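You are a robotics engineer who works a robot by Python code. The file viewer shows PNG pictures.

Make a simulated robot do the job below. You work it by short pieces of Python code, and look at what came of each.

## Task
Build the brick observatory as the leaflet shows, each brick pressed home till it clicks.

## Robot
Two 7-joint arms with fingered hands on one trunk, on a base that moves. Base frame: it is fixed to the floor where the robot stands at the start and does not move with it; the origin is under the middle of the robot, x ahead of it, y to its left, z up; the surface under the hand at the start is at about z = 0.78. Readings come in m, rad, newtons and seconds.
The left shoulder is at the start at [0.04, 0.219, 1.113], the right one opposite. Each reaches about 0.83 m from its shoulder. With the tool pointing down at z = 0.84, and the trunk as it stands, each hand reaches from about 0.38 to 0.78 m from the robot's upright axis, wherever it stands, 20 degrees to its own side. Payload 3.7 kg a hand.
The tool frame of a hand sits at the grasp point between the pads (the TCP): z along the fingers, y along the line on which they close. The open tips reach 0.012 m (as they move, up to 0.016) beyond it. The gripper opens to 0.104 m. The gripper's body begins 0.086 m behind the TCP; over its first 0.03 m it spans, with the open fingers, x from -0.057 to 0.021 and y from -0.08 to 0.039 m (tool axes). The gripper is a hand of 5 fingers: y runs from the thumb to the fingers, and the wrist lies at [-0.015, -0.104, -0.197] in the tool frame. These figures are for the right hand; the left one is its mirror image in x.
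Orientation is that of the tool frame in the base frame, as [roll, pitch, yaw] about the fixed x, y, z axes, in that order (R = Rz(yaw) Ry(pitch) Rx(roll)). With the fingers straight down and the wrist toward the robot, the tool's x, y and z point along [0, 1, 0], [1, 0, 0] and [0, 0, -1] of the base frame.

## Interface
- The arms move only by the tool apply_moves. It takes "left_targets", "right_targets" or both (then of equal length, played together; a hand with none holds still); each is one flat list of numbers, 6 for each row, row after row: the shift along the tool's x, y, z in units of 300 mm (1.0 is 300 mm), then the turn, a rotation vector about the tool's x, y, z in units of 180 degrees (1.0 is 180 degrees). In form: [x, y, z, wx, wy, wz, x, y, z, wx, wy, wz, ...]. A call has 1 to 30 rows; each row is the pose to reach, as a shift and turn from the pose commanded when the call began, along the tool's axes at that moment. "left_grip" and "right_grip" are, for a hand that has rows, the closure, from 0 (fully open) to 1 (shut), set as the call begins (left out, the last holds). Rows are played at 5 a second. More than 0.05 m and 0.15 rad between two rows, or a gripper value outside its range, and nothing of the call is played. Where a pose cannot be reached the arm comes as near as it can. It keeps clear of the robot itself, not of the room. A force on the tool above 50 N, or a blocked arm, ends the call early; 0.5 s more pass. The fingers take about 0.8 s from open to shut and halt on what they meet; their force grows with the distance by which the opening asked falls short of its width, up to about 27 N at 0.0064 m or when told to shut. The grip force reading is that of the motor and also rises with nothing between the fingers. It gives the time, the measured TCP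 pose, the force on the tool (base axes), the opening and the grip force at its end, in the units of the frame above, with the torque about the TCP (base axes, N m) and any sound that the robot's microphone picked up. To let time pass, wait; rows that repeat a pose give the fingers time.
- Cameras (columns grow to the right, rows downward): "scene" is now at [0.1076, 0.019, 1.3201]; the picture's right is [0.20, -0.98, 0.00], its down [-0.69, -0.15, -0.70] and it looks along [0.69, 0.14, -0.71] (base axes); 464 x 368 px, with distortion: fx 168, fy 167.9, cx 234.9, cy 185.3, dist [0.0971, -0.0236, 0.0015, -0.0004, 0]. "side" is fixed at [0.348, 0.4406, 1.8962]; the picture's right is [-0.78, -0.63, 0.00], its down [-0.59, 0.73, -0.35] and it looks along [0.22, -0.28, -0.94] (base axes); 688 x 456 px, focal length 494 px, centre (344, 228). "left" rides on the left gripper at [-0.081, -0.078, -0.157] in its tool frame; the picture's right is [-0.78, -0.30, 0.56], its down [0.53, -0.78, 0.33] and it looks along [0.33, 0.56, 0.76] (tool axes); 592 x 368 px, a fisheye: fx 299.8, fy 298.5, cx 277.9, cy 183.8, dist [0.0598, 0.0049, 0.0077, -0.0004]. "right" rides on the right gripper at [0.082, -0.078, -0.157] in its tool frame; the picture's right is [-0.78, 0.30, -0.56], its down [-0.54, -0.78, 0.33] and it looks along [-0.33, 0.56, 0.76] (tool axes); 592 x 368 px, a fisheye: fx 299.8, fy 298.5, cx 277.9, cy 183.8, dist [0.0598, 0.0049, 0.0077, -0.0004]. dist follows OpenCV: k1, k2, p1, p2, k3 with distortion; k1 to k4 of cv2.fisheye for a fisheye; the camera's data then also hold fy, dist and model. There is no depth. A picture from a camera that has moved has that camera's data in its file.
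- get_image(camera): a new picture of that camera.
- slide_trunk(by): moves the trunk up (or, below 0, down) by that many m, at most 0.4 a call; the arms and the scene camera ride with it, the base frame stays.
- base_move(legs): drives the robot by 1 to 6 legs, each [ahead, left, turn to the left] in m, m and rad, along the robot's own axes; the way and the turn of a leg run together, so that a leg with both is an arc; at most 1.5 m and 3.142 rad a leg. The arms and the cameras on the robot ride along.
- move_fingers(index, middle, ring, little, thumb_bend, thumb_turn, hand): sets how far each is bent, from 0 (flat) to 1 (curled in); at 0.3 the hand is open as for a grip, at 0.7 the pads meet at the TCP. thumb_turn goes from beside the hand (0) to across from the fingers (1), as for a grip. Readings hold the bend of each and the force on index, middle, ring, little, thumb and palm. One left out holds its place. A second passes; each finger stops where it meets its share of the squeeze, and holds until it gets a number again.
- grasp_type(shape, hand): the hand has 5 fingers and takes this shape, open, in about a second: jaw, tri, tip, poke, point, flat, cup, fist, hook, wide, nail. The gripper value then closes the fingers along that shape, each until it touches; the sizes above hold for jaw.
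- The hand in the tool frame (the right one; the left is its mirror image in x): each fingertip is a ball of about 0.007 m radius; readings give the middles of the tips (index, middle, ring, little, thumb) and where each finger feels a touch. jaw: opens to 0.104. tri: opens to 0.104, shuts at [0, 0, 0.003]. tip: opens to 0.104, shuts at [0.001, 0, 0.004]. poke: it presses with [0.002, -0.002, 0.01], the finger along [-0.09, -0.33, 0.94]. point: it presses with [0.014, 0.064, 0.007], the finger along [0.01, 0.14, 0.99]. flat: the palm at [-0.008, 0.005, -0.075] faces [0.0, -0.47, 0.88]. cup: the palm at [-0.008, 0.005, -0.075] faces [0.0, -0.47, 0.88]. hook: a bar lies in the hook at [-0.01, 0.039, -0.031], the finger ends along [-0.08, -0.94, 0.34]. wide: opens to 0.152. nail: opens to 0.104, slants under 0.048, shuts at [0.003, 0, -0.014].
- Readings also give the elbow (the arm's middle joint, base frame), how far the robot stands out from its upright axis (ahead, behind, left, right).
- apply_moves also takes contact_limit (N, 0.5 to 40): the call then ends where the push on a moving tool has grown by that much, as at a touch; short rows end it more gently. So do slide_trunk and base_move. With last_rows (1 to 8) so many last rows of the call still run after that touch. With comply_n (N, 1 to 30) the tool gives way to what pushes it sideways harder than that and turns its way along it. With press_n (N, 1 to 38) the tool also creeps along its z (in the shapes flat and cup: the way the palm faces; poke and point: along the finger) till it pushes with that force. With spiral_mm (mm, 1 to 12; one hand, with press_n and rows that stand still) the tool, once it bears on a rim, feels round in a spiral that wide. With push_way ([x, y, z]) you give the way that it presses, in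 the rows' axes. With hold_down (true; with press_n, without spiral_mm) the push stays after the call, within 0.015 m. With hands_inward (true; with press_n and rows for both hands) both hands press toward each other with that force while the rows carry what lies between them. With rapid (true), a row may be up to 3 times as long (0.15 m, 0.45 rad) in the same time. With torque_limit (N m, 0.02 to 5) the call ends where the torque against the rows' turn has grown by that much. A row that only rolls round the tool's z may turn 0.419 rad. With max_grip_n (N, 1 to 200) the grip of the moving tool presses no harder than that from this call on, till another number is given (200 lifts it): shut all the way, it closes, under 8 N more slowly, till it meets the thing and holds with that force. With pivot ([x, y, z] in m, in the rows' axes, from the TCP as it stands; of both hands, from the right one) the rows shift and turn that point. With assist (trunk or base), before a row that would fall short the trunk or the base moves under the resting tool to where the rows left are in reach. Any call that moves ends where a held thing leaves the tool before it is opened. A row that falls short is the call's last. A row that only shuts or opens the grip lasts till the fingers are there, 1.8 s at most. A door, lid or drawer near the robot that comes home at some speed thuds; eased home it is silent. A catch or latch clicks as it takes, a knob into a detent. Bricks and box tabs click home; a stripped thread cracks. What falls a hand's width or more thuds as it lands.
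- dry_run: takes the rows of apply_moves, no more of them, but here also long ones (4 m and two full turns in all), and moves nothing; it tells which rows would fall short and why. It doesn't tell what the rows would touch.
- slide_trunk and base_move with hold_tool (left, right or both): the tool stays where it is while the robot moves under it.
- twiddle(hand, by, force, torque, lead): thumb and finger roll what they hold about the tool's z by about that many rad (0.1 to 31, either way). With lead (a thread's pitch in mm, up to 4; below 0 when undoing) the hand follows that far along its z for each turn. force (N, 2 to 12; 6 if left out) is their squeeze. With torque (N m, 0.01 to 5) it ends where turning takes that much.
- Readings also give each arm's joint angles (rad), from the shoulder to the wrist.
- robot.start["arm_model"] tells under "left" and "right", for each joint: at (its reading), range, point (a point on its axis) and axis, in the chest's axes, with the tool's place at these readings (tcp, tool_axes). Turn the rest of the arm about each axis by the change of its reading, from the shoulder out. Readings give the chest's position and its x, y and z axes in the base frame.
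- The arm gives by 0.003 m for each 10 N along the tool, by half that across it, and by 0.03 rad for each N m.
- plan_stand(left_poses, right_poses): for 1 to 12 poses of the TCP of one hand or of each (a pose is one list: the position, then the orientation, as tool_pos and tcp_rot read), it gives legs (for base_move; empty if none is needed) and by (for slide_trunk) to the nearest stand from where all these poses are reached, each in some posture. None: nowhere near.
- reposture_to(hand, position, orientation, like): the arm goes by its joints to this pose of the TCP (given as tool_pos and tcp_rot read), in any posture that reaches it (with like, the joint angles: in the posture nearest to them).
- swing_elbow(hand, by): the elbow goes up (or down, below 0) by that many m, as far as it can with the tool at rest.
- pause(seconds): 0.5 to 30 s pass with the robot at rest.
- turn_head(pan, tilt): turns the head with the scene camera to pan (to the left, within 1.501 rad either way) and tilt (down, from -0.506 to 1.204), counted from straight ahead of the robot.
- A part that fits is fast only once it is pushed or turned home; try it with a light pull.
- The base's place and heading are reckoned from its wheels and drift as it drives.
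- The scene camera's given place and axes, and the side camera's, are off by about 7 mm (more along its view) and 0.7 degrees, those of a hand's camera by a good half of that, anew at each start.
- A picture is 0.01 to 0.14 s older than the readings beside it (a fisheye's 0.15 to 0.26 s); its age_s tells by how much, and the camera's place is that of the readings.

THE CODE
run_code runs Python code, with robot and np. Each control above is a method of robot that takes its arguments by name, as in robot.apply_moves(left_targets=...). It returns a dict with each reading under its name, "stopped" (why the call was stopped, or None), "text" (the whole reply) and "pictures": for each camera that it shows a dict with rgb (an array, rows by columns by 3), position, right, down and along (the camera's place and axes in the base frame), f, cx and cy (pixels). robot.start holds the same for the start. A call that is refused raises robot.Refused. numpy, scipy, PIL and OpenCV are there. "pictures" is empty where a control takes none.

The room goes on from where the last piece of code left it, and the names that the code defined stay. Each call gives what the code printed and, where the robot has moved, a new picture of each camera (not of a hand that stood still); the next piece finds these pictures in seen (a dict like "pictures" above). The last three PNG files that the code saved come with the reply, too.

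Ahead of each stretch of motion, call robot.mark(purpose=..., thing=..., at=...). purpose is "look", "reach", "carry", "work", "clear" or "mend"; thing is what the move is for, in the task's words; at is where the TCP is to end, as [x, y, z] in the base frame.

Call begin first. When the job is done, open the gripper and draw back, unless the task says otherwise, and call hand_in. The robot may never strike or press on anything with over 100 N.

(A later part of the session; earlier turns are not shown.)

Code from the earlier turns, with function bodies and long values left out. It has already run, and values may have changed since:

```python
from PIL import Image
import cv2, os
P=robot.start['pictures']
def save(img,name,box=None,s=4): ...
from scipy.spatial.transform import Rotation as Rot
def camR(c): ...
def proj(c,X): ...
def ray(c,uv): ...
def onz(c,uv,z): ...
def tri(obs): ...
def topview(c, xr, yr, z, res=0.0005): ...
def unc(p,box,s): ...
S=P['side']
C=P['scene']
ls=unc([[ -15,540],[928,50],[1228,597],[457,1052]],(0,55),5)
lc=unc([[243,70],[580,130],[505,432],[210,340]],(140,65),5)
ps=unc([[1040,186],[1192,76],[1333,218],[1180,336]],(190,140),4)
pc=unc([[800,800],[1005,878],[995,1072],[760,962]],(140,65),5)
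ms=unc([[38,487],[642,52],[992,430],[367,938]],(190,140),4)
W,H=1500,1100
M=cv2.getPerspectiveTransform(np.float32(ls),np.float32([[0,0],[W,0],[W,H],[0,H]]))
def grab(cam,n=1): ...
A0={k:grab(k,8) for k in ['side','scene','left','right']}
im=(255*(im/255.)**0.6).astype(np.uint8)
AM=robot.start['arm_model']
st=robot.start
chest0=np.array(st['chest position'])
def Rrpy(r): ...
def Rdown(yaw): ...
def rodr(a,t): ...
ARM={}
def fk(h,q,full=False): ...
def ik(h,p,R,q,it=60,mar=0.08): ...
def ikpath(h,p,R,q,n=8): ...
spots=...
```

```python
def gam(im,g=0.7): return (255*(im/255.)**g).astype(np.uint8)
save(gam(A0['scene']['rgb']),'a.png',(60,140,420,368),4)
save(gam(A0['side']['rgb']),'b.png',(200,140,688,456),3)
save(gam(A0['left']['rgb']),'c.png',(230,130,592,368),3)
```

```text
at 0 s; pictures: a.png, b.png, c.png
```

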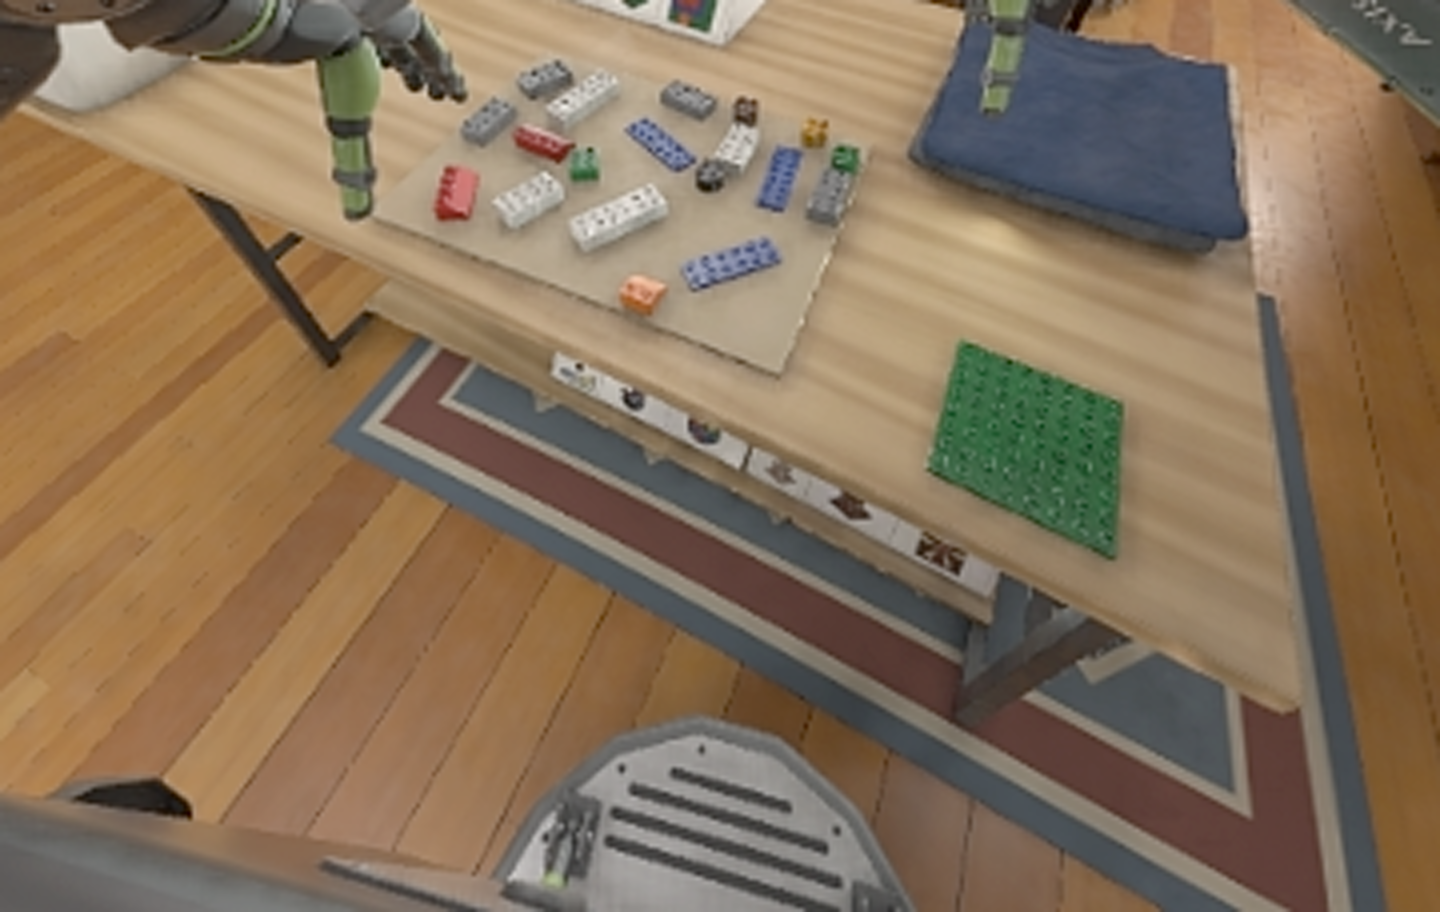

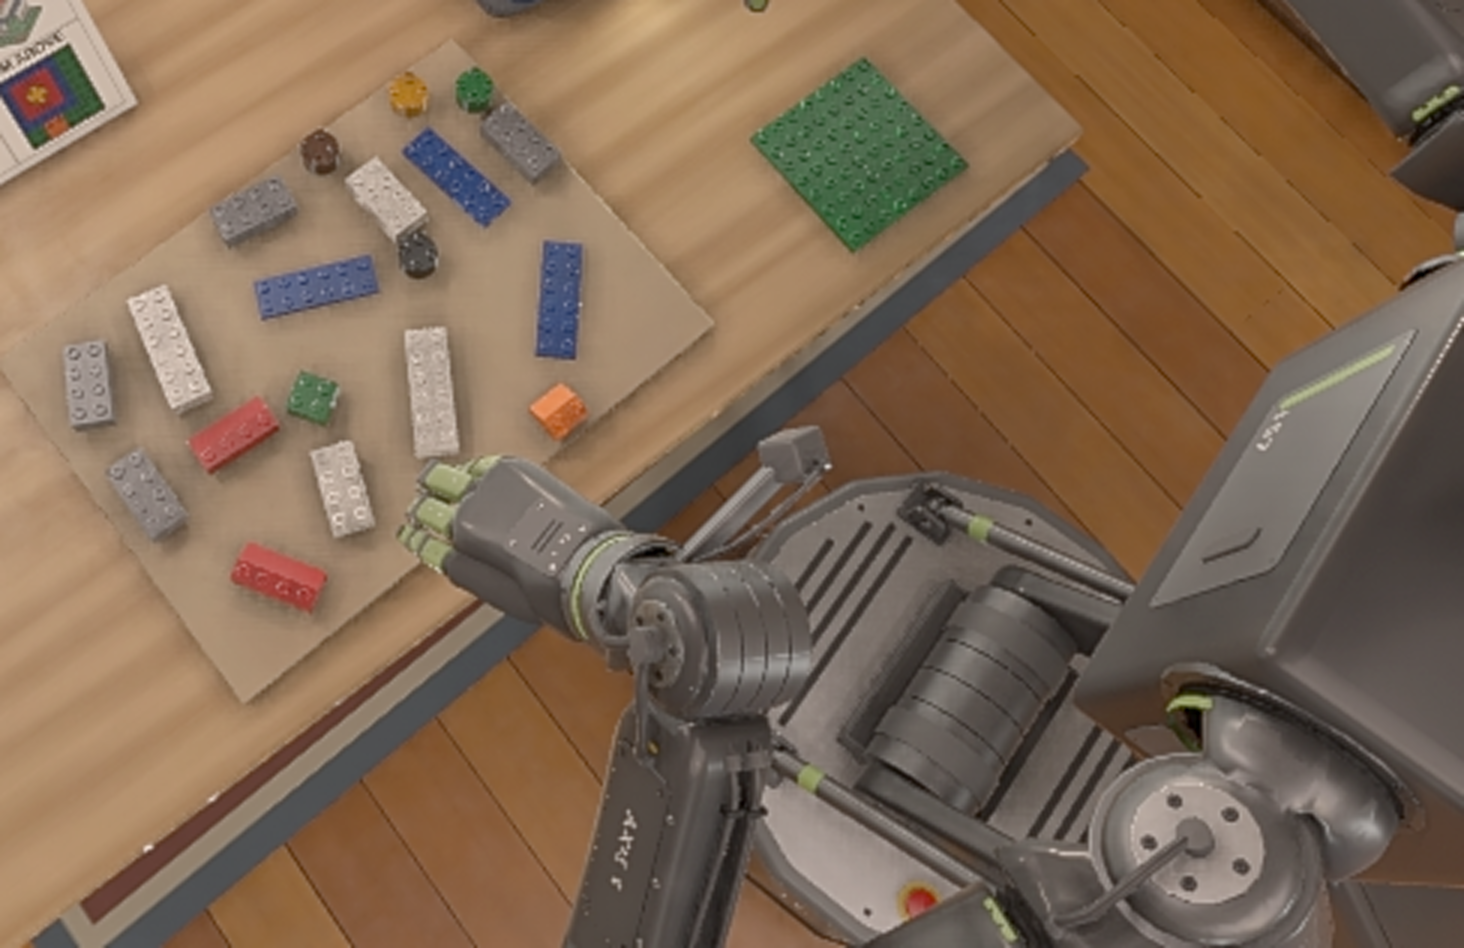

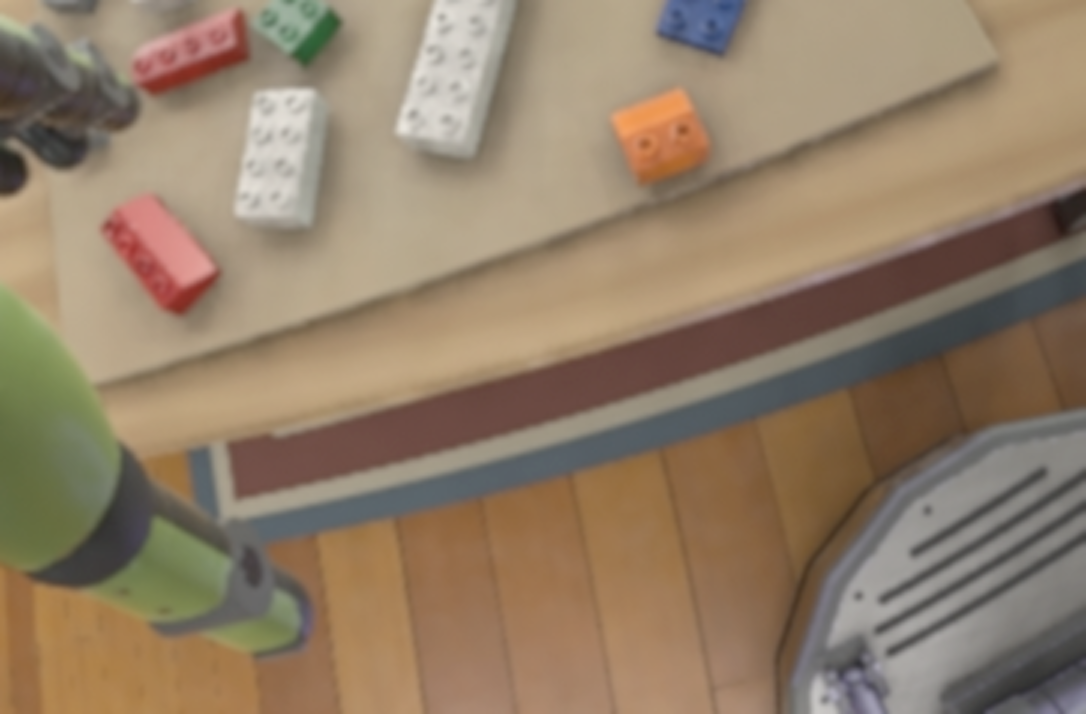

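```python
S=A0['side'];C=A0['scene'];L=A0['left'];Rr=A0['right']
uc=lambda p:unc(p,(60,140),4); us=lambda p:unc(p,(200,140),3); ul=lambda p:unc(p,(230,130),3)
print('screw',tri([(C,uc([701,750])),(L,ul([928,511]))]))
print('screw2',tri([(C,uc([622,768])),(L,ul([858,595]))]))
print('screw3',tri([(C,uc([836,831])),(S,us([860,507]))]))
for z in (0.2,0.25,0.3): print('rim',z,onz(C,uc([[700,716],[770,728],[840,775],[620,733],[540,810]]),z)[:,:2].round(3).tolist())
print('edge',onz(C,uc([[20,110],[400,285],[1000,575],[1295,712]]),0.785))
print('edgeS',onz(S,us([[0,945],[600,545],[1080,132]]),0.785))
print('legs',onz(C,uc([[332,366],[960,724]]),0.0))
for z in (0.15,0.2,0.3,0.4,0.5,0.6): print('shelf',z,onz(C,uc([[368,308],[988,625]]),z)[:,:2].round(3).tolist())
for z in (0.85,0.9,0.95,1.0): print('chest low corner',z,onz(S,us([[1078,690],[1150,605]]),z)[:,:2].round(3).tolist())
def pose(p,yaw): return list(map(float,p))+list(map(float,Rot.from_matrix(Rdown(yaw)).as_euler('xyz')))
r=robot.plan_stand(left_poses=[pose((0.755,0.357,.80),0),pose((0.745,0.095,.80),-20),pose((0.41,-0.18,.80),-60)],right_poses=[pose((0.722,0.007,.8),10),pose((0.41,-0.18,.80),-14)])
print(r)
```

```text
screw (array([0.2189, 0.0393, 0.2797]), [array([ 0.5146, -0.4166]), array([-0.3481,  1.0388])])
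screw2 (array([0.1863, 0.1246, 0.2765]), [array([ 0.482 , -0.3338]), array([-0.3653,  0.8556])])
screw3 (array([ 0.1868, -0.1159,  0.2625]), [array([-0.0566,  0.0742]), array([-0.0285, -0.106 ])])
rim 0.2 [[0.256, 0.051], [0.263, -0.038], [0.24, -0.126], [0.22, 0.146], [0.138, 0.219]]
rim 0.25 [[0.249, 0.049], [0.256, -0.036], [0.234, -0.12], [0.215, 0.14], [0.136, 0.21]]
rim 0.3 [[0.243, 0.048], [0.249, -0.033], [0.228, -0.113], [0.21, 0.135], [0.135, 0.201]]
edge [[ 0.5826  0.9302  0.785 ]
 [ 0.4333  0.3814  0.785 ]
 [ 0.2961 -0.1531  0.785 ]
 [ 0.2623 -0.3144  0.785 ]]
edgeS [[ 0.5312  0.6851  0.785 ]
 [ 0.3742  0.2085  0.785 ]
 [ 0.2675 -0.317   0.785 ]]
legs [[ 0.6929  0.9416  0.    ]
 [ 0.3581 -0.3236  0.    ]]
shelf 0.15 [[0.756, 0.844], [0.45, -0.333]]
shelf 0.2 [[0.728, 0.809], [0.436, -0.318]]
shelf 0.3 [[0.673, 0.738], [0.406, -0.288]]
shelf 0.4 [[0.617, 0.668], [0.377, -0.258]]
shelf 0.5 [[0.562, 0.597], [0.348, -0.228]]
shelf 0.6 [[0.507, 0.527], [0.319, -0.197]]
chest low corner 0.85 [[0.06, 0.097], [0.05, 0.016]]
chest low corner 0.9 [[0.074, 0.114], [0.064, 0.036]]
chest low corner 0.95 [[0.088, 0.13], [0.078, 0.056]]
chest low corner 1.0 [[0.101, 0.146], [0.093, 0.077]]
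{'stopped': None, 'text': 'legs: [[0.225, 0.075, 0.0], [0.0, 0.0, -0.262]]\nby: 0.1', 'legs': [[0.225, 0.075, 0.0], [0.0, 0.0, -0.262]], 'by': 0.1, 'pictures': {}}
at 0 s; pictures: scene, side
```

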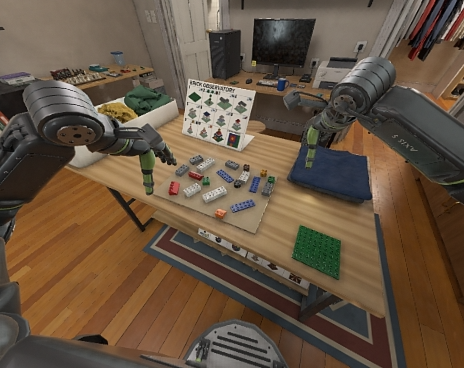

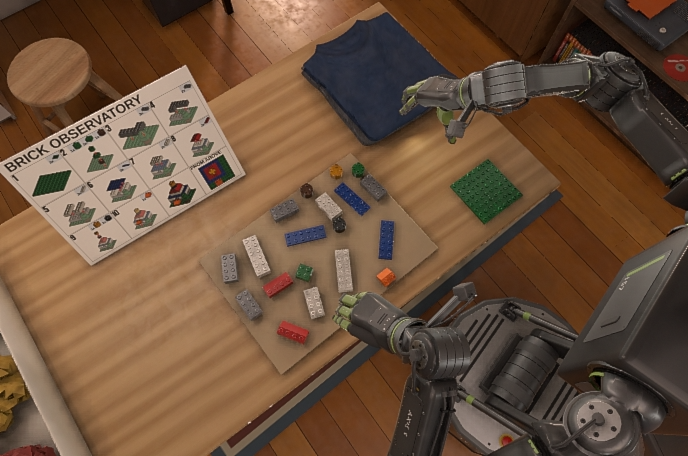

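```python
cur={k:v for k,v in st.items() if k!='pictures'}
def tpose(h,r=None):
    r=r or cur
    return np.array(r[h+'_tool_pos'],float),Rrpy(r[h+'_tcp_rot'])
def rows_from(p0,R0,poses):
    out=[]
    for p,R in poses:
        out+=list(R0.T@(np.array(p)-p0)/0.3)+list(Rot.from_matrix(R0.T@R).as_rotvec()/np.pi)
    return [float(x) for x in out]
def Rz(a):
    a=np.radians(a); return np.array([[np.cos(a),-np.sin(a),0],[np.sin(a),np.cos(a),0],[0,0,1]])
def dry(h,poses,stand=(0,0,0),dz=0):
    Q=Rz(-stand[2]); o=np.array([stand[0],stand[1],dz])
    ps=[(Q@(np.array(p)-o),Q@R) for p,R in poses]
    p0,R0=tpose(h)
    r=robot.dry_run(**{h+'_targets':rows_from(p0,R0,ps)})
    return r
import time
t=time.time()
r=dry('left',[((0.41,-0.18,0.9),Rdown(-60)),((0.41,-0.18,0.8),Rdown(-104)),((0.41,-0.18,0.8),Rdown(-14))],(0.1,0.0,-14))
print(r,time.time()-t)
r=dry('right',[((0.41,-0.18,0.9),Rdown(-60)),((0.41,-0.18,0.8),Rdown(-104)),((0.41,-0.18,0.8),Rdown(-14)),((0.41,-0.18,0.8),Rdown(76))],(0.1,0.0,-14))
print(r,time.time()-t)
```

```text
{'stopped': None, 'text': 'every row is in reach\nleft fingertips at the last pose, as now bent (base frame): [[0.402, -0.107, 0.798], [0.403, -0.09, 0.797], [0.404, -0.073, 0.801], [0.401, -0.058, 0.82], [0.285, -0.101, 0.799]]', 'every row is in reach': '', 'left fingertips at the last pose, as now bent (base frame)': [[0.402, -0.107, 0.798], [0.403, -0.09, 0.797], [0.404, -0.073, 0.801], [0.401, -0.058, 0.82], [0.285, -0.101, 0.799]], 'pictures': {}} 0.17785310745239258
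{'stopped': None, 'text': 'right hand would fall short: row 4 (row 4: joint 3, 7 at its end (1 is at the shoulder); short by 0.002 m and 0.192 rad; another posture of the arm reaches the last pose; with assist the robot looks for a place from which the rows are in reach)\nright fingertips at the last pose, as now bent (base frame): [[0.338, -0.043, 0.796], [0.355, -0.042, 0.795], [0.372, -0.042, 0.799], [0.387, -0.044, 0.818], [0.344, -0.16, 0.797]]', 'right hand would fall short': 'row 4 (row 4: joint 3, 7 at its end (1 is at the shoulder); short by 0.002 m and 0.192 rad; another posture of the arm reaches the last pose; with assist the robot looks for a place from which the rows are in reach)', 'right fingertips at the last pose, as now bent (base frame)': [[0.338, -0.043, 0.796], [0.355, -0.042, 0.795], [0.372, -0.042, 0.799], [0.387, -0.044, 0.818], [0.344, -0.16, 0.797]], 'pictures': {}} 1.0133042335510254
at 0 s; pictures: scene, side
```

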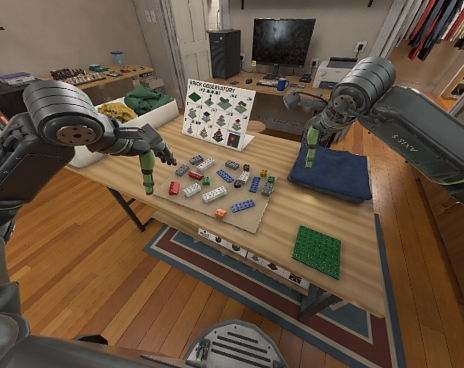

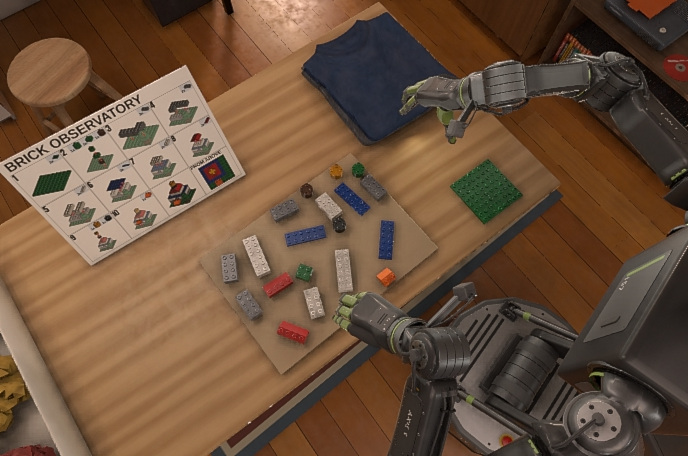

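```python
def tv(px,py): return (0.8-py*0.0006,0.5-px*0.0006)
B0={'greyFL':(tv(238,70),-40),'w6F':(tv(340,118),-26),'greyM':(tv(552,75),73),'greyL':(tv(180,225),-13),'red1':(tv(305,262),74),'red2':(tv(205,423),16),
'gsq':(tv(405,305),15),'w4N':(tv(338,412),-35),'w6N':(tv(508,420),-46),'blue1':(tv(522,213),54),'blue2':(tv(765,258),-6),'blue3':(tv(712,474),-56),'w4F':(tv(682,203),-11),
'black':(tv(643,290),0),'brown':(tv(677,88),0),'yellow':(tv(822,128),0),'ground':(tv(885,197),0),'greyR':(tv(862,293),-10),'orange':(tv(590,567),-8)}
def ok(h,xy,yaw,stand,z=0.80,dz=0):
    r=dry(h,[((xy[0],xy[1],z+0.1),Rdown(yaw/2)),((xy[0],xy[1],z+0.1),Rdown(yaw)),((xy[0],xy[1],z),Rdown(yaw))],stand,dz)
    t=r['text']
    return 1 if t.startswith('every') else (0.5 if 'another posture' in t else 0),t.split('\n')[0]
tests=[('greyFL',50),('w6F',64),('greyM',-17),('brown',-15),('brown',-60),('yellow',-30),('ground',-60),('greyR',-100),('greyR',-10),('blue1',54),('blue2',-6),('w4F',-11),('red1',-106),('red1',74),('orange',-98),('greyL',77)]
pl=[((0.40,-0.186),-14),((0.40,-0.186),-104),((0.34,-0.22),-14),((0.34,-0.22),-104),((0.45,-0.2),-14),((0.45,-0.2),-104)]
t=time.time()
for stand in [(0.10,0.0,-14),(0.12,-0.03,-14),(0.13,0.0,-25),(0.12,-0.04,-25),(0.13,0.02,-35)]:
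    print(stand,[(k,y,ok('left',B0[k][0],y,stand)[0]) for k,y in tests if ok('left',B0[k][0],y,stand)[0]<1],[ok('left',xy,y,stand)[0] for xy,y in pl],[ok('left',xy,y,stand,0.91)[0] for xy,y in pl[:2]],round(time.time()-t))
```

```text
(0.1, 0.0, -14) [('orange', -98, 0.5)] [1, 1, 1, 1, 1, 1] [1, 1] 5
(0.12, -0.03, -14) [('orange', -98, 0.5)] [1, 1, 1, 0.5, 1, 1] [1, 1] 9
(0.13, 0.0, -25) [('orange', -98, 0.5)] [1, 1, 1, 1, 1, 1] [1, 1] 13
(0.12, -0.04, -25) [('orange', -98, 0.5)] [1, 1, 1, 0.5, 1, 1] [1, 1] 17
(0.13, 0.02, -35) [('orange', -98, 0.5)] [1, 1, 1, 1, 1, 1] [1, 1] 21
at 0 s; pictures: scene, side
```

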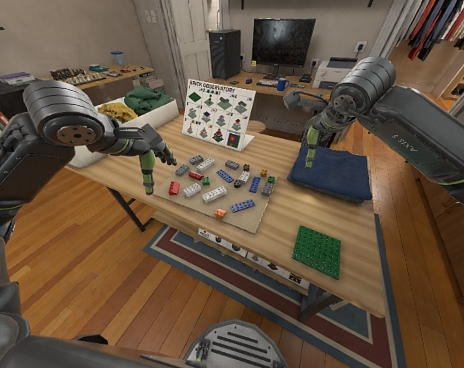

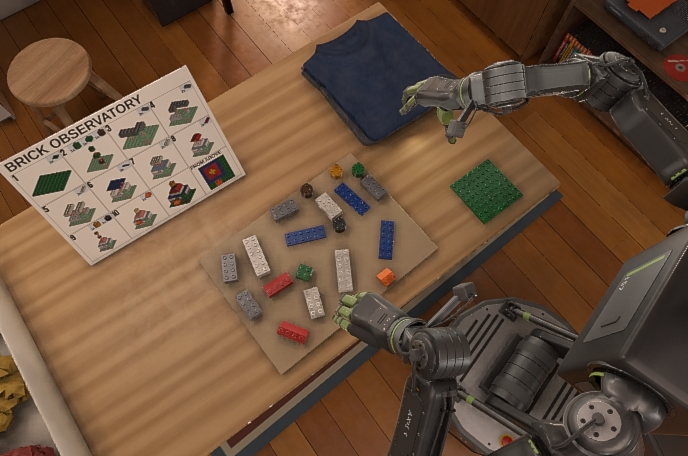

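```python
print(os.cpu_count())
PC=np.array([0.4005,-0.186]); PHI=-14.
def uvw(u,v,phi=None,pc=None):
    phi=PHI if phi is None else phi; pc=PC if pc is None else pc
    a=np.radians(phi); ev=np.array([np.cos(a),np.sin(a)]); eu=np.array([np.sin(a),-np.cos(a)])
    return pc+0.016*((u-4)*eu+(v-4)*ev)
for stand in [(0.085,0.0,-14),(0.10,0.0,-14),(0.11,0.02,-14),(0.11,0.0,-20),(0.115,0.02,-22)]:
    res=[]
    for (u,v,y,z) in [(7,1,-14,.8),(7,1,-104,.8),(5,4,-104,.8),(2,3,-14,.8),(3,7,-14,.8),(3,3,-104,.84),(4,5,-14,.87),(3,5,-14,.93),(3,1,76,.8)]:
        res.append(ok('left',uvw(u,v),y,stand,z)[0])
    far=[ok('left',np.array(B0[k][0])+[0.015,-0.005],y,stand)[0] for k,y in tests]
    o=B0['orange'][0]; t=uvw(3,1)
    r=dry('right',[((o[0],o[1],.9),Rdown(40)),((o[0],o[1],.8),Rdown(82)),((o[0],o[1],.92),Rdown(82)),((t[0],t[1]+.1,.95),Rdown(-10)),((t[0],t[1],.95),Rdown(-104)),((t[0],t[1],.8),Rdown(-104))],stand)
    print(stand,res,[(k,y,f) for (k,y),f in zip(tests,far) if f<1],r['text'].split('\n')[0][:250])
```

```text
2
(0.085, 0.0, -14) [1, 1, 1, 1, 1, 1, 1, 1, 0.5] [] right hand would fall short: row 2, 3 (row 2: joint 7 at its end (1 is at the shoulder); short by 0.011 m and 0.087 rad; another posture of the arm reaches the last pose; with assist the robot looks for a place from which the rows are in reach)
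(0.1, 0.0, -14) [1, 1, 1, 1, 1, 1, 1, 1, 0.5] [] right hand would fall short: row 2, 3 (row 2: joint 7 at its end (1 is at the shoulder); short by 0.006 m and 0.052 rad; another posture of the arm reaches the last pose; with assist the robot looks for a place from which the rows are in reach)
(0.11, 0.02, -14) [1, 1, 1, 1, 1, 1, 1, 1, 0] [('orange', -98, 0.5)] right hand would fall short: row 3, 4, 5 (row 3: joint 7 at its end (1 is at the shoulder); short by 0.11 m and 0.017 rad; another posture of the arm reaches the last pose; with assist the robot looks for a place from which the rows are in reach)
(0.11, 0.0, -20) [1, 1, 1, 1, 1, 1, 1, 1, 0.5] [('orange', -98, 0.5)] right hand would fall short: row 2, 3 (row 2: joint 7 at its end (1 is at the shoulder); short by 0.012 m and 0.087 rad; another posture of the arm reaches the last pose; with assist the robot looks for a place from which the rows are in reach)
(0.115, 0.02, -22) [1, 1, 1, 1, 1, 1, 1, 1, 0.5] [('orange', -98, 0.5)] right hand would fall short: row 2, 3 (row 2: joint 7 at its end (1 is at the shoulder); short by 0.013 m and 0.087 rad; another posture of the arm reaches the last pose; with assist the robot looks for a place from which the rows are in reach)
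at 0 s; pictures: scene, side
```

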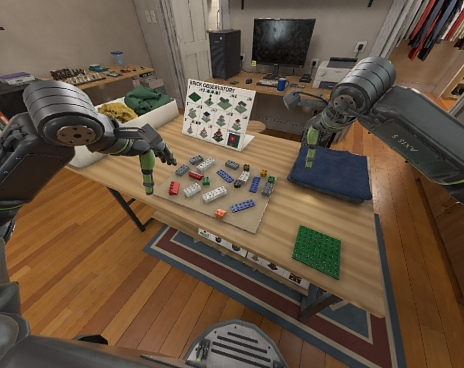

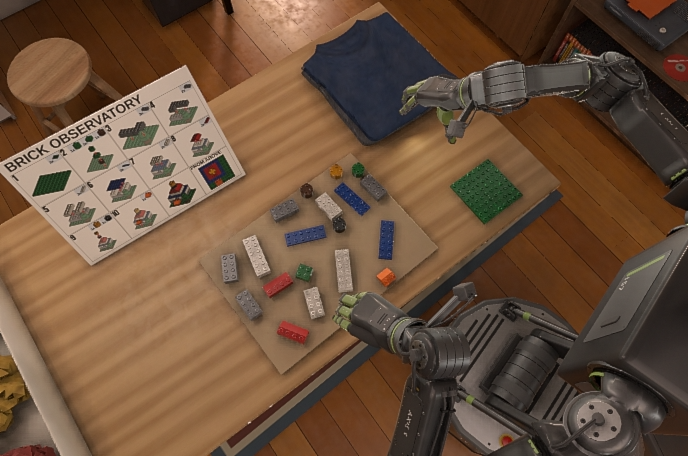

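```python
def mount_from(h,c,r):
    p,R=tpose(h,r); return R.T@(c['position']-p), R.T@camR(c)
for h in ['left','right']: print(h,*mount_from(h,P[h],st),sep='\n')
MOUNT={h:mount_from(h,P[h],st) for h in ['left','right']}
def vcam(h,p,R):
    c={k:P[h][k] for k in ['f','fy','cx','cy','dist','model']}
    Rc=R@MOUNT[h][1]; c['position']=np.array(p)+R@MOUNT[h][0]; c['right'],c['down'],c['along']=Rc.T
    return c
corn=np.array([list(uvw(u,v))+[0.79] for u,v in [(0,0),(8,0),(8,8),(0,8)]]+[list(uvw(3,5))+[0.92]])
for p,y in [((0.45,-0.42,0.87),45),((0.43,-0.42,0.88),50),((0.40,-0.43,0.88),50),((0.42,-0.42,0.88),35)]:
    c=vcam('right',p,Rdown(y)); print(p,y,c['position'],np.linalg.norm(c['position']-corn[:4].mean(0)).round(3),proj(c,corn).round().tolist(),dry('right',[(p,Rdown(y))],(0.095,0,-14))['text'].split('\n')[0][:150])
print('cabinet',onz(S,[[545,60],[600,105],[688,150]],0.0), onz(S,[[575,20],[688,90]],0.75))
print('sweater',onz(S,[[302,70],[372,143],[462,85],[385,15]],0.82))
LF=np.array([[1.1585,0.5079,1.046],[1.0437,0.1108,1.0443],[0.8978,0.1532,0.7848],[1.0155,0.5546,0.7872]])
for p,y,t in [((0.76,0.14,0.92),-20,0),((0.80,0.2,0.93),-20,25),((0.80,0.2,0.95),-30,30)]:
    R=Rdown(y)@Rot.from_euler('x',-t,degrees=True).as_matrix()
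    c=vcam('left',p,R); print(p,y,t,R[:,2],c['position'],np.linalg.norm(c['position']-LF.mean(0)).round(3),proj(c,LF).round().tolist(),dry('left',[(p,R)],(0.095,0,-14))['text'].split('\n')[0][:150])
```

```text
left
[-0.081  -0.0773 -0.1565]
[[-0.7756  0.5339  0.3367]
 [-0.2943 -0.7778  0.5554]
 [ 0.5584  0.3316  0.7604]]
right
[ 0.082  -0.0784 -0.1567]
[[-0.7755 -0.5344 -0.3363]
 [ 0.2938 -0.7768  0.5569]
 [-0.5588  0.3331  0.7594]]
(0.45, -0.42, 0.87) 45 [ 0.3366 -0.4174  1.0267] 0.337 [[67.0, -13.0], [35.0, 78.0], [173.0, 99.0], [177.0, 13.0], [174.0, -83.0]] right hand would fall short: row 1 (row 1: joint 7 at its end (1 is at the shoulder); short by 0.115 m and 0.401 rad; another posture of the arm reach
(0.43, -0.42, 0.88) 50 [ 0.3168 -0.4273  1.0367] 0.355 [[108.0, -6.0], [76.0, 75.0], [201.0, 105.0], [207.0, 26.0], [215.0, -60.0]] right hand would fall short: row 1 (row 1: joint 7 at its end (1 is at the shoulder); short by 0.127 m and 0.471 rad; another posture of the arm reach
(0.4, -0.43, 0.88) 50 [ 0.2868 -0.4373  1.0367] 0.37 [[133.0, -8.0], [107.0, 68.0], [224.0, 98.0], [226.0, 25.0], [242.0, -55.0]] right hand would fall short: row 1 (row 1: joint 7 at its end (1 is at the shoulder); short by 0.139 m and 0.471 rad; another posture of the arm reach
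(0.42, -0.42, 0.88) 35 [ 0.3088 -0.3978  1.0367] 0.338 [[45.0, 3.0], [36.0, 104.0], [172.0, 102.0], [158.0, 14.0], [155.0, -73.0]] right hand would fall short: row 1 (row 1: joint 7 at its end (1 is at the shoulder); short by 0.087 m and 0.244 rad; another posture of the arm reach
cabinet [[ 0.5916 -1.375  -0.    ]
 [ 0.2681 -1.3134  0.    ]
 [-0.144  -1.3467  0.    ]] [[ 0.5009 -0.8388  0.75  ]
 [ 0.133  -0.817   0.75  ]]
sweater [[ 0.9721 -0.1571  0.82  ]
 [ 0.6918 -0.098   0.82  ]
 [ 0.6143 -0.3835  0.82  ]
 [ 0.9132 -0.4442  0.82  ]]
(0.76, 0.14, 0.92) -20 0 [ 0.  0. -1.] [0.6597 0.0903 1.0765] 0.47 [[-13.0, 216.0], [95.0, 19.0], [273.0, 195.0], [112.0, 315.0]] every row is in reach
(0.8, 0.2, 0.93) -20 25 [ 0.3971 -0.1445 -0.9063] [0.6443 0.1704 1.0392] 0.435 [[60.0, 212.0], [216.0, 39.0], [362.0, 235.0], [150.0, 351.0]] every row is in reach
(0.8, 0.2, 0.95) -30 30 [ 0.433 -0.25  -0.866] [0.6338 0.2024 1.0469] 0.436 [[51.0, 256.0], [214.0, 85.0], [362.0, 263.0], [147.0, 401.0]] every row is in reach
at 0 s; pictures: scene, side
```

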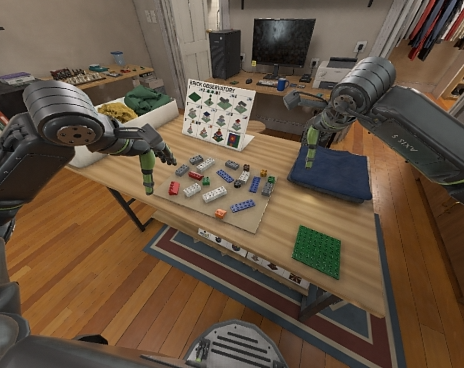

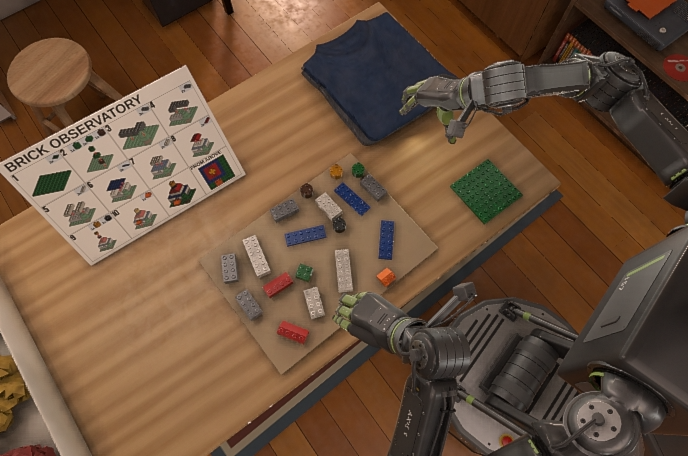

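```python
STAND=(0.095,0,-14)
def to_chest(p,R,stand=STAND):
    Q=Rz(-stand[2]); return Q@(np.array(p)-[stand[0],stand[1],0])-chest0, Q@R
rng=np.random.default_rng(0)
hp=np.array([[0.006,0.065,0.01],[-0.043,0.065,-0.02],[0,-0.065,0.01],[0,0.04,-0.09],[-0.015,-0.104,-0.197],[0.082,-0.078,-0.157]])
cands=[]
for i in range(30000):
    p=np.array([rng.uniform(0.35,0.6),rng.uniform(-0.5,-0.3),rng.uniform(0.86,1.02)])
    y=rng.uniform(-20,90); a=rng.uniform(-10,50); b=rng.uniform(-40,40)
    R=Rdown(y)@Rot.from_euler('xy',[-a,b],degrees=True).as_matrix()
    c=vcam('right',p,R); d=np.linalg.norm(c['position']-corn[:4].mean(0))
    if d>0.37: continue
    uv=proj(c,corn)
    if uv[:,0].min()<15 or uv[:,1].min()<5 or uv[:,1].max()>310 or (uv[:,0]>250).any(): continue
    W_=p+hp@R.T
    if W_[:,2].min()<0.86: continue
    cl=np.linalg.norm(W_[:,:2]-PC,axis=1).min()
    if cl<0.17: continue
    cands.append((cl,d,p,y,a,b))
print(len(cands))
res=[]
for cl,d,p,y,a,b in cands[:400]:
    R=Rdown(y)@Rot.from_euler('xy',[-a,b],degrees=True).as_matrix()
    q,e=ikpath('right',*to_chest(p,R),ARM['right']['q0'],4)
    mg=np.minimum(q-ARM['right']['rg'][:,0],ARM['right']['rg'][:,1]-q).min()
    if e<1e-3 and mg>0.15: res.append((cl-0.7*d,cl,d,p,y,a,b,mg))
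res.sort(key=lambda t:-t[0])
for s,cl,d,p,y,a,b,mg in res[:12]:
    R=Rdown(y)@Rot.from_euler('xy',[-a,b],degrees=True).as_matrix()
    print(round(cl,3),round(d,3),p.round(3),round(y),round(a),round(b),round(mg,2),vcam('right',p,R)['position'].round(3),dry('right',[(p,R)],STAND)['text'].split('\n')[0][:90])
```

```text
40
0.178 0.35 [ 0.407 -0.396  0.903] 35 30 1 0.35 [ 0.242 -0.415  1.002] right hand would fall short: row 1 (row 1: joint 7 at its end (1 is at the shoulder); shor
0.174 0.347 [ 0.364 -0.362  0.901] 5 21 27 0.18 [ 0.234 -0.354  1.043] every row is in reach
0.177 0.355 [ 0.373 -0.374  0.903] 15 26 24 0.3 [ 0.23  -0.38   1.033] every row is in reach
0.172 0.348 [ 0.358 -0.36   0.899] -7 -2 25 0.2 [ 0.287 -0.345  1.079] every row is in reach
0.171 0.351 [ 0.402 -0.354  0.911] -7 -9 27 0.38 [ 0.349 -0.349  1.097] every row is in reach
at 0 s; pictures: scene, side
```

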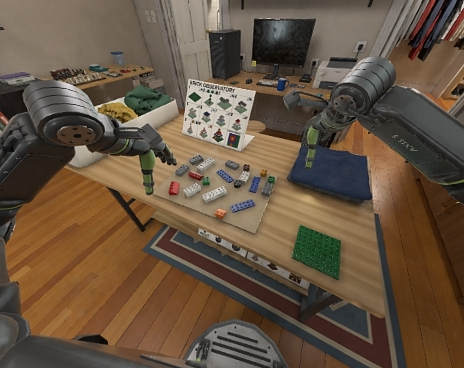

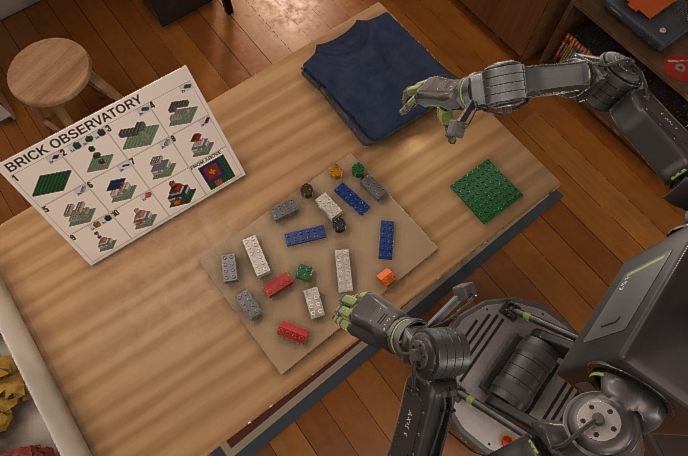

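```python
N=400000
pp=np.c_[rng.uniform(0.35,0.62,N),rng.uniform(-0.52,-0.33,N),rng.uniform(0.86,1.02,N)]
ang=np.c_[rng.uniform(-20,70,N),rng.uniform(-20,50,N),rng.uniform(-40,50,N)]
Rs=Rot.from_euler('z',ang[:,0],degrees=True).as_matrix()@Rdown(0)@Rot.from_euler('xy',np.c_[-ang[:,1],ang[:,2]],degrees=True).as_matrix()
cp=pp+Rs@MOUNT['right'][0]; d=np.linalg.norm(cp-corn[:4].mean(0),axis=1)
Wp=pp[:,None,:]+np.einsum('nij,kj->nki',Rs,hp)
cl=np.linalg.norm(Wp[:,:,:2]-PC,axis=2).min(1); cl2=np.linalg.norm(Wp[:,:,:2]-[0.246,-0.281],axis=2).min(1)
m=(d<0.39)&(cl>0.19)&(cl2>0.16)&(Wp[:,:,2].min(1)>0.865)
res=[]
for i in np.where(m)[0]:
    c=vcam('right',pp[i],Rs[i]); uv=proj(c,corn)
    if uv[:,0].min()<15 or uv[:,1].min()<5 or uv[:,1].max()>310 or (uv[:,0]>265).any(): continue
    q,e=ikpath('right',*to_chest(pp[i],Rs[i]),ARM['right']['q0'],3)
    mg=np.minimum(q-ARM['right']['rg'][:,0],ARM['right']['rg'][:,1]-q).min()
    if e<1e-3 and mg>0.15: res.append((d[i],i,mg))
res.sort()
print(m.sum(),len(res))
for dd,i,mg in res[:10]:
    print(i,round(dd,3),cl[i].round(3),cl2[i].round(3),pp[i].round(3),ang[i].round(),round(mg,2),cp[i].round(3),dry('right',[(pp[i],Rs[i])],STAND)['text'].split('\n')[0][:60])
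```

```text
39750 14
267833 0.379 0.199 0.162 [ 0.397 -0.404  0.9  ] [27. 25. 25.] 0.37 [ 0.262 -0.442  1.033] right hand would fall short: row 1 (row 1: joint 7 at its en
22238 0.379 0.195 0.161 [ 0.41 -0.41  0.92] [36. 30.  9.] 0.38 [ 0.253 -0.442  1.028] right hand would fall short: row 1 (row 1: joint 7 at its en
12035 0.38 0.206 0.161 [ 0.392 -0.426  0.903] [33. 25.  5.] 0.32 [ 0.238 -0.442  1.019] right hand would fall short: row 1 (row 1: joint 7 at its en
11631 0.38 0.195 0.172 [ 0.377 -0.43   0.908] [ 41.  32. -16.] 0.22 [ 0.196 -0.45   0.972] every row is in reach
146526 0.381 0.199 0.185 [ 0.463 -0.382  0.916] [ -2. -20.  28.] 0.15 [ 0.442 -0.391  1.108] every row is in reach
233865 0.381 0.198 0.161 [ 0.361 -0.425  0.913] [33. 34. -9.] 0.23 [ 0.181 -0.429  0.985] every row is in reach
300410 0.382 0.198 0.169 [ 0.359 -0.423  0.916] [33. 42. -7.] 0.25 [ 0.174 -0.435  0.97 ] every row is in reach
117493 0.382 0.203 0.16 [ 0.402 -0.425  0.912] [36. 22.  3.] 0.22 [ 0.251 -0.441  1.032] right hand would fall short: row 1 (row 1: joint 7 at its en
186708 0.383 0.193 0.191 [ 0.431 -0.396  0.92 ] [44. 41. 23.] 0.36 [ 0.28  -0.473  1.014] right hand would fall short: row 1 (row 1: joint 7 at its en
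296122 0.384 0.195 0.163 [ 0.385 -0.403  0.919] [38. 50. 19.] 0.29 [ 0.211 -0.456  0.985] right hand would fall short: row 1 (row 1: joint 7 at its en
at 0 s; pictures: scene, side
```

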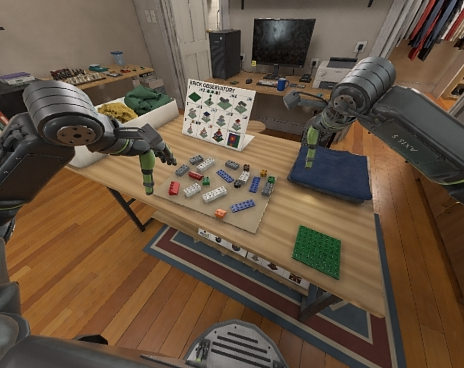

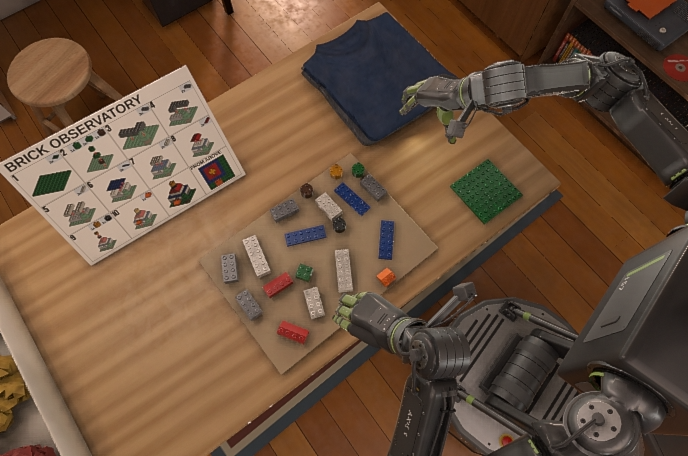

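```python
LOG=[]
def upd(r,tag=''):
    global cur
    d={k:v for k,v in r.items() if k!='pictures'}
    cur={**cur,**d}; LOG.append((tag,d)); return r
robot.mark(purpose='reach',thing='brown round brick',at=[0.745,0.095,0.80])
r=upd(robot.base_move(legs=[[0.095,0.010,-0.244]]),'drive')
print(r['text'])
```

```text
time: 1.8
left_tool_pos: [0.5566, 0.172, 1.0132]
left_tcp_rot: [-3.141, 0.002, 1.33]
left_wrist_force: [-0.4, 0.4, -1.0]
left_torque: [0.0, -0.01, 0.01]
left_grip_width: 0.1038
left_grip_force: 0.3
left_shape: jaw
left_bend: [0.3, 0.3, 0.3, 0.3, 0.3, 0.97]
left_finger forces: [0.0, 0.0, 0.1, 0.0, 0.0, 0.0]
left_fingertips: [[-0.0055, 0.0581, 0.0034], [0.0106, 0.059, 0.0046], [0.0284, 0.0602, 0.0002], [0.0423, 0.0572, -0.0191], [0.0001, -0.0588, 0.002]]
left_joint angles: [0.96, 1.094, -0.424, 2.299, 1.18, -1.813, 0.855]
left_elbow: [0.3839, 0.4401, 1.0392]
right_tool_pos: [0.6233, -0.2375, 1.0267]
right_tcp_rot: [-3.139, 0.002, 1.329]
right_wrist_force: [0.0, 0.4, -0.1]
right_torque: [0.0, -0.03, -0.04]
right_grip_width: 0.1036
right_grip_force: 0.1
right_shape: jaw
right_bend: [0.3, 0.3, 0.3, 0.3, 0.3, 0.97]
right_finger forces: [0.0, 0.1, 0.0, 0.0, 0.1, 0.1]
right_fingertips: [[0.0067, 0.0585, 0.0032], [-0.0112, 0.0591, 0.0036], [-0.0281, 0.0593, 0.0001], [-0.0432, 0.0575, -0.0191], [-0.0001, -0.0599, 0.0022]]
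right_joint angles: [1.504, 0.485, -1.108, 1.634, -2.185, 1.674, -2.175]
right_elbow: [0.3323, -0.4201, 1.1014]
trunk travel left (down, up): [-0.35, 0.121]
robot x, y, heading: [0.0976, -0.0003, -0.239]
stands out: [0.644, 0.373, 0.576, 0.425]
chest position: [0.0972, 0.0, 1.1121]
chest axes: [[0.971, -0.239, -0.002], [0.239, 0.971, -0.0009], [0.0022, 0.0004, 1.0]]
head pan, tilt: [0.206, 0.787]
at 2 s; pictures: scene, right, left, side
```

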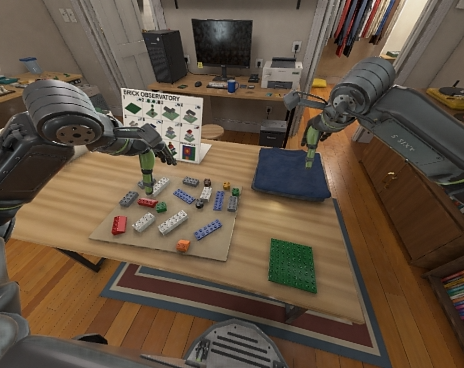

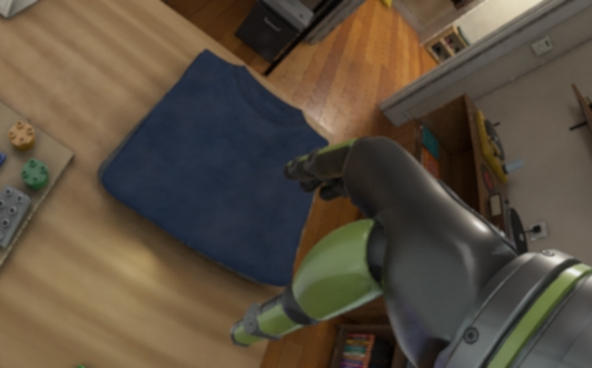

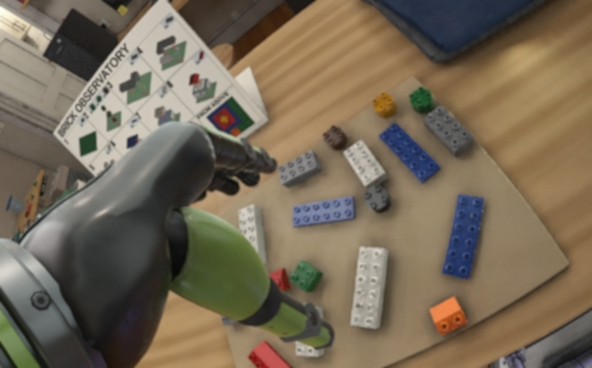

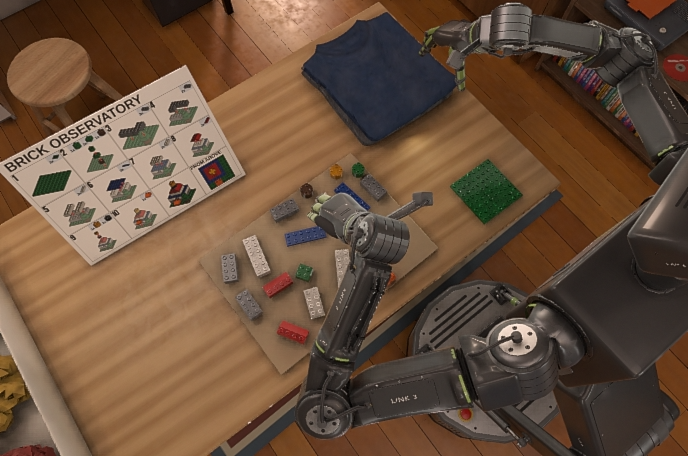

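```python
VIEWS=[]
def shot(cam,n=6,tag=''):
    c=grab(cam,n); c['tag']=tag; c['cam']=cam; c['st']=dict(cur); VIEWS.append(c); return c
L1=shot('left',10,'afterdrive'); R1=shot('right',6,'afterdrive'); C1=shot('scene',3,'afterdrive'); S1=shot('side',8,'afterdrive')
for h,c in (('left',L1),('right',R1)): print(*mount_from(h,c,cur),sep='\n')
# model: name,(u0,v0,u1,v1),z0,h (mm above the baseplate top)
HB=19.2;HP=6.4
MODEL=[('brown',(6,0,8,2),0,HB,2),('gsq',(6,0,8,2),HB,HB,2),('ground',(6,0,8,2),2*HB,HB,2),
('A',(0,2,4,4),0,HB,3),('B',(4,2,6,6),0,HB,3),('C',(0,4,2,8),0,HB,4),('D',(2,6,6,8),0,HB,4),
('W1',(0,2,2,8),HB,HB,5),('W2',(4,2,6,8),HB,HB,5),('P1',(0,2,6,4),2*HB,HP,6),('P2',(0,4,6,6),2*HB,HP,6),('P3',(0,6,6,8),2*HB,HP,6),
('V1',(1,3,3,7),2*HB+HP,HB,7),('V2',(3,3,5,7),2*HB+HP,HB,7),('R1',(1,3,3,7),3*HB+HP,HB,8),('R2',(3,3,5,7),3*HB+HP,HB,8),
('black',(2,4,4,6),4*HB+HP,HB,9),('yellow',(2,4,4,6),5*HB+HP,HB,9),('orange',(2,0,4,2),0,HB,10)]
rect=cv2.warpPerspective(((A0['side']['f32']+S1['f32'])/2),np.diag([2,2,1.])@M,(2*W,2*H),flags=cv2.INTER_CUBIC)
rect=np.clip(255*(np.clip(rect,0,255)/215.)**0.75,0,255).astype(np.uint8)
pan={2:((438,372),(578,427),(675,348)),3:((755,347),(950,425),(1088,316)),4:((1152,361),(1312,425),(1425,334)),5:((77,691),(220,747),(320,665)),6:((443,691),(582,745),(680,668)),7:((810,691),(945,745),(1038,670)),8:((1182,694),(1307,745),(1395,675)),10:((457,1012),(585,1064),(675,992)),11:((790,997),(952,1062),(1065,970))}
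out=rect.copy()
lift={3:40,4:40,5:40,6:40,7:40,8:40,10:40}
for k,(a,b,c_) in pan.items():
    a,b,c_=map(np.array,(a,b,c_)); eu=(b-a)/8; ev=(c_-b)/8; s=np.hypot(eu[0],ev[0])/16; ez=np.array([0,-s*np.cos(np.radians(35))])
    f=lambda u,v,z:tuple(((a+u*eu+v*ev+z*ez)*2).round().astype(int).tolist())
    for n,(u0,v0,u1,v1),z0,hh,stp in MODEL:
        if not(stp==k or (k==11 and stp>=6)): continue
        z=z0+3+(lift.get(k,0) if k!=2 else 40+z0*1.5)
        col=(255,0,255)
        T=[f(u0,v0,z+hh),f(u1,v0,z+hh),f(u1,v1,z+hh),f(u0,v1,z+hh)]; Bm=[f(u0,v0,z),f(u1,v0,z),f(u1,v1,z)]
        cv2.polylines(out,[np.array(T)],True,col,1); cv2.polylines(out,[np.array(Bm)],False,col,1)
        for t_,b_ in zip(T,Bm): cv2.line(out,t_,b_,col,1)
Image.fromarray(out[240:1520,740:2960]).resize((1665,960)).save('a.png')
Image.fromarray(np.hstack([out[880:1520,0:760],out[1520:2160,740:2960]])).resize((1788,384)).save('b.png')
```

```text
[-0.0818 -0.0783 -0.1553]
[[-0.7754  0.5363  0.3333]
 [-0.2983 -0.7764  0.5552]
 [ 0.5565  0.3311  0.762 ]]
[ 0.0821 -0.0784 -0.1576]
[[-0.7762 -0.5355 -0.3327]
 [ 0.2969 -0.7761  0.5563]
 [-0.5562  0.333   0.7614]]
at 2 s; pictures: a.png, b.png
```

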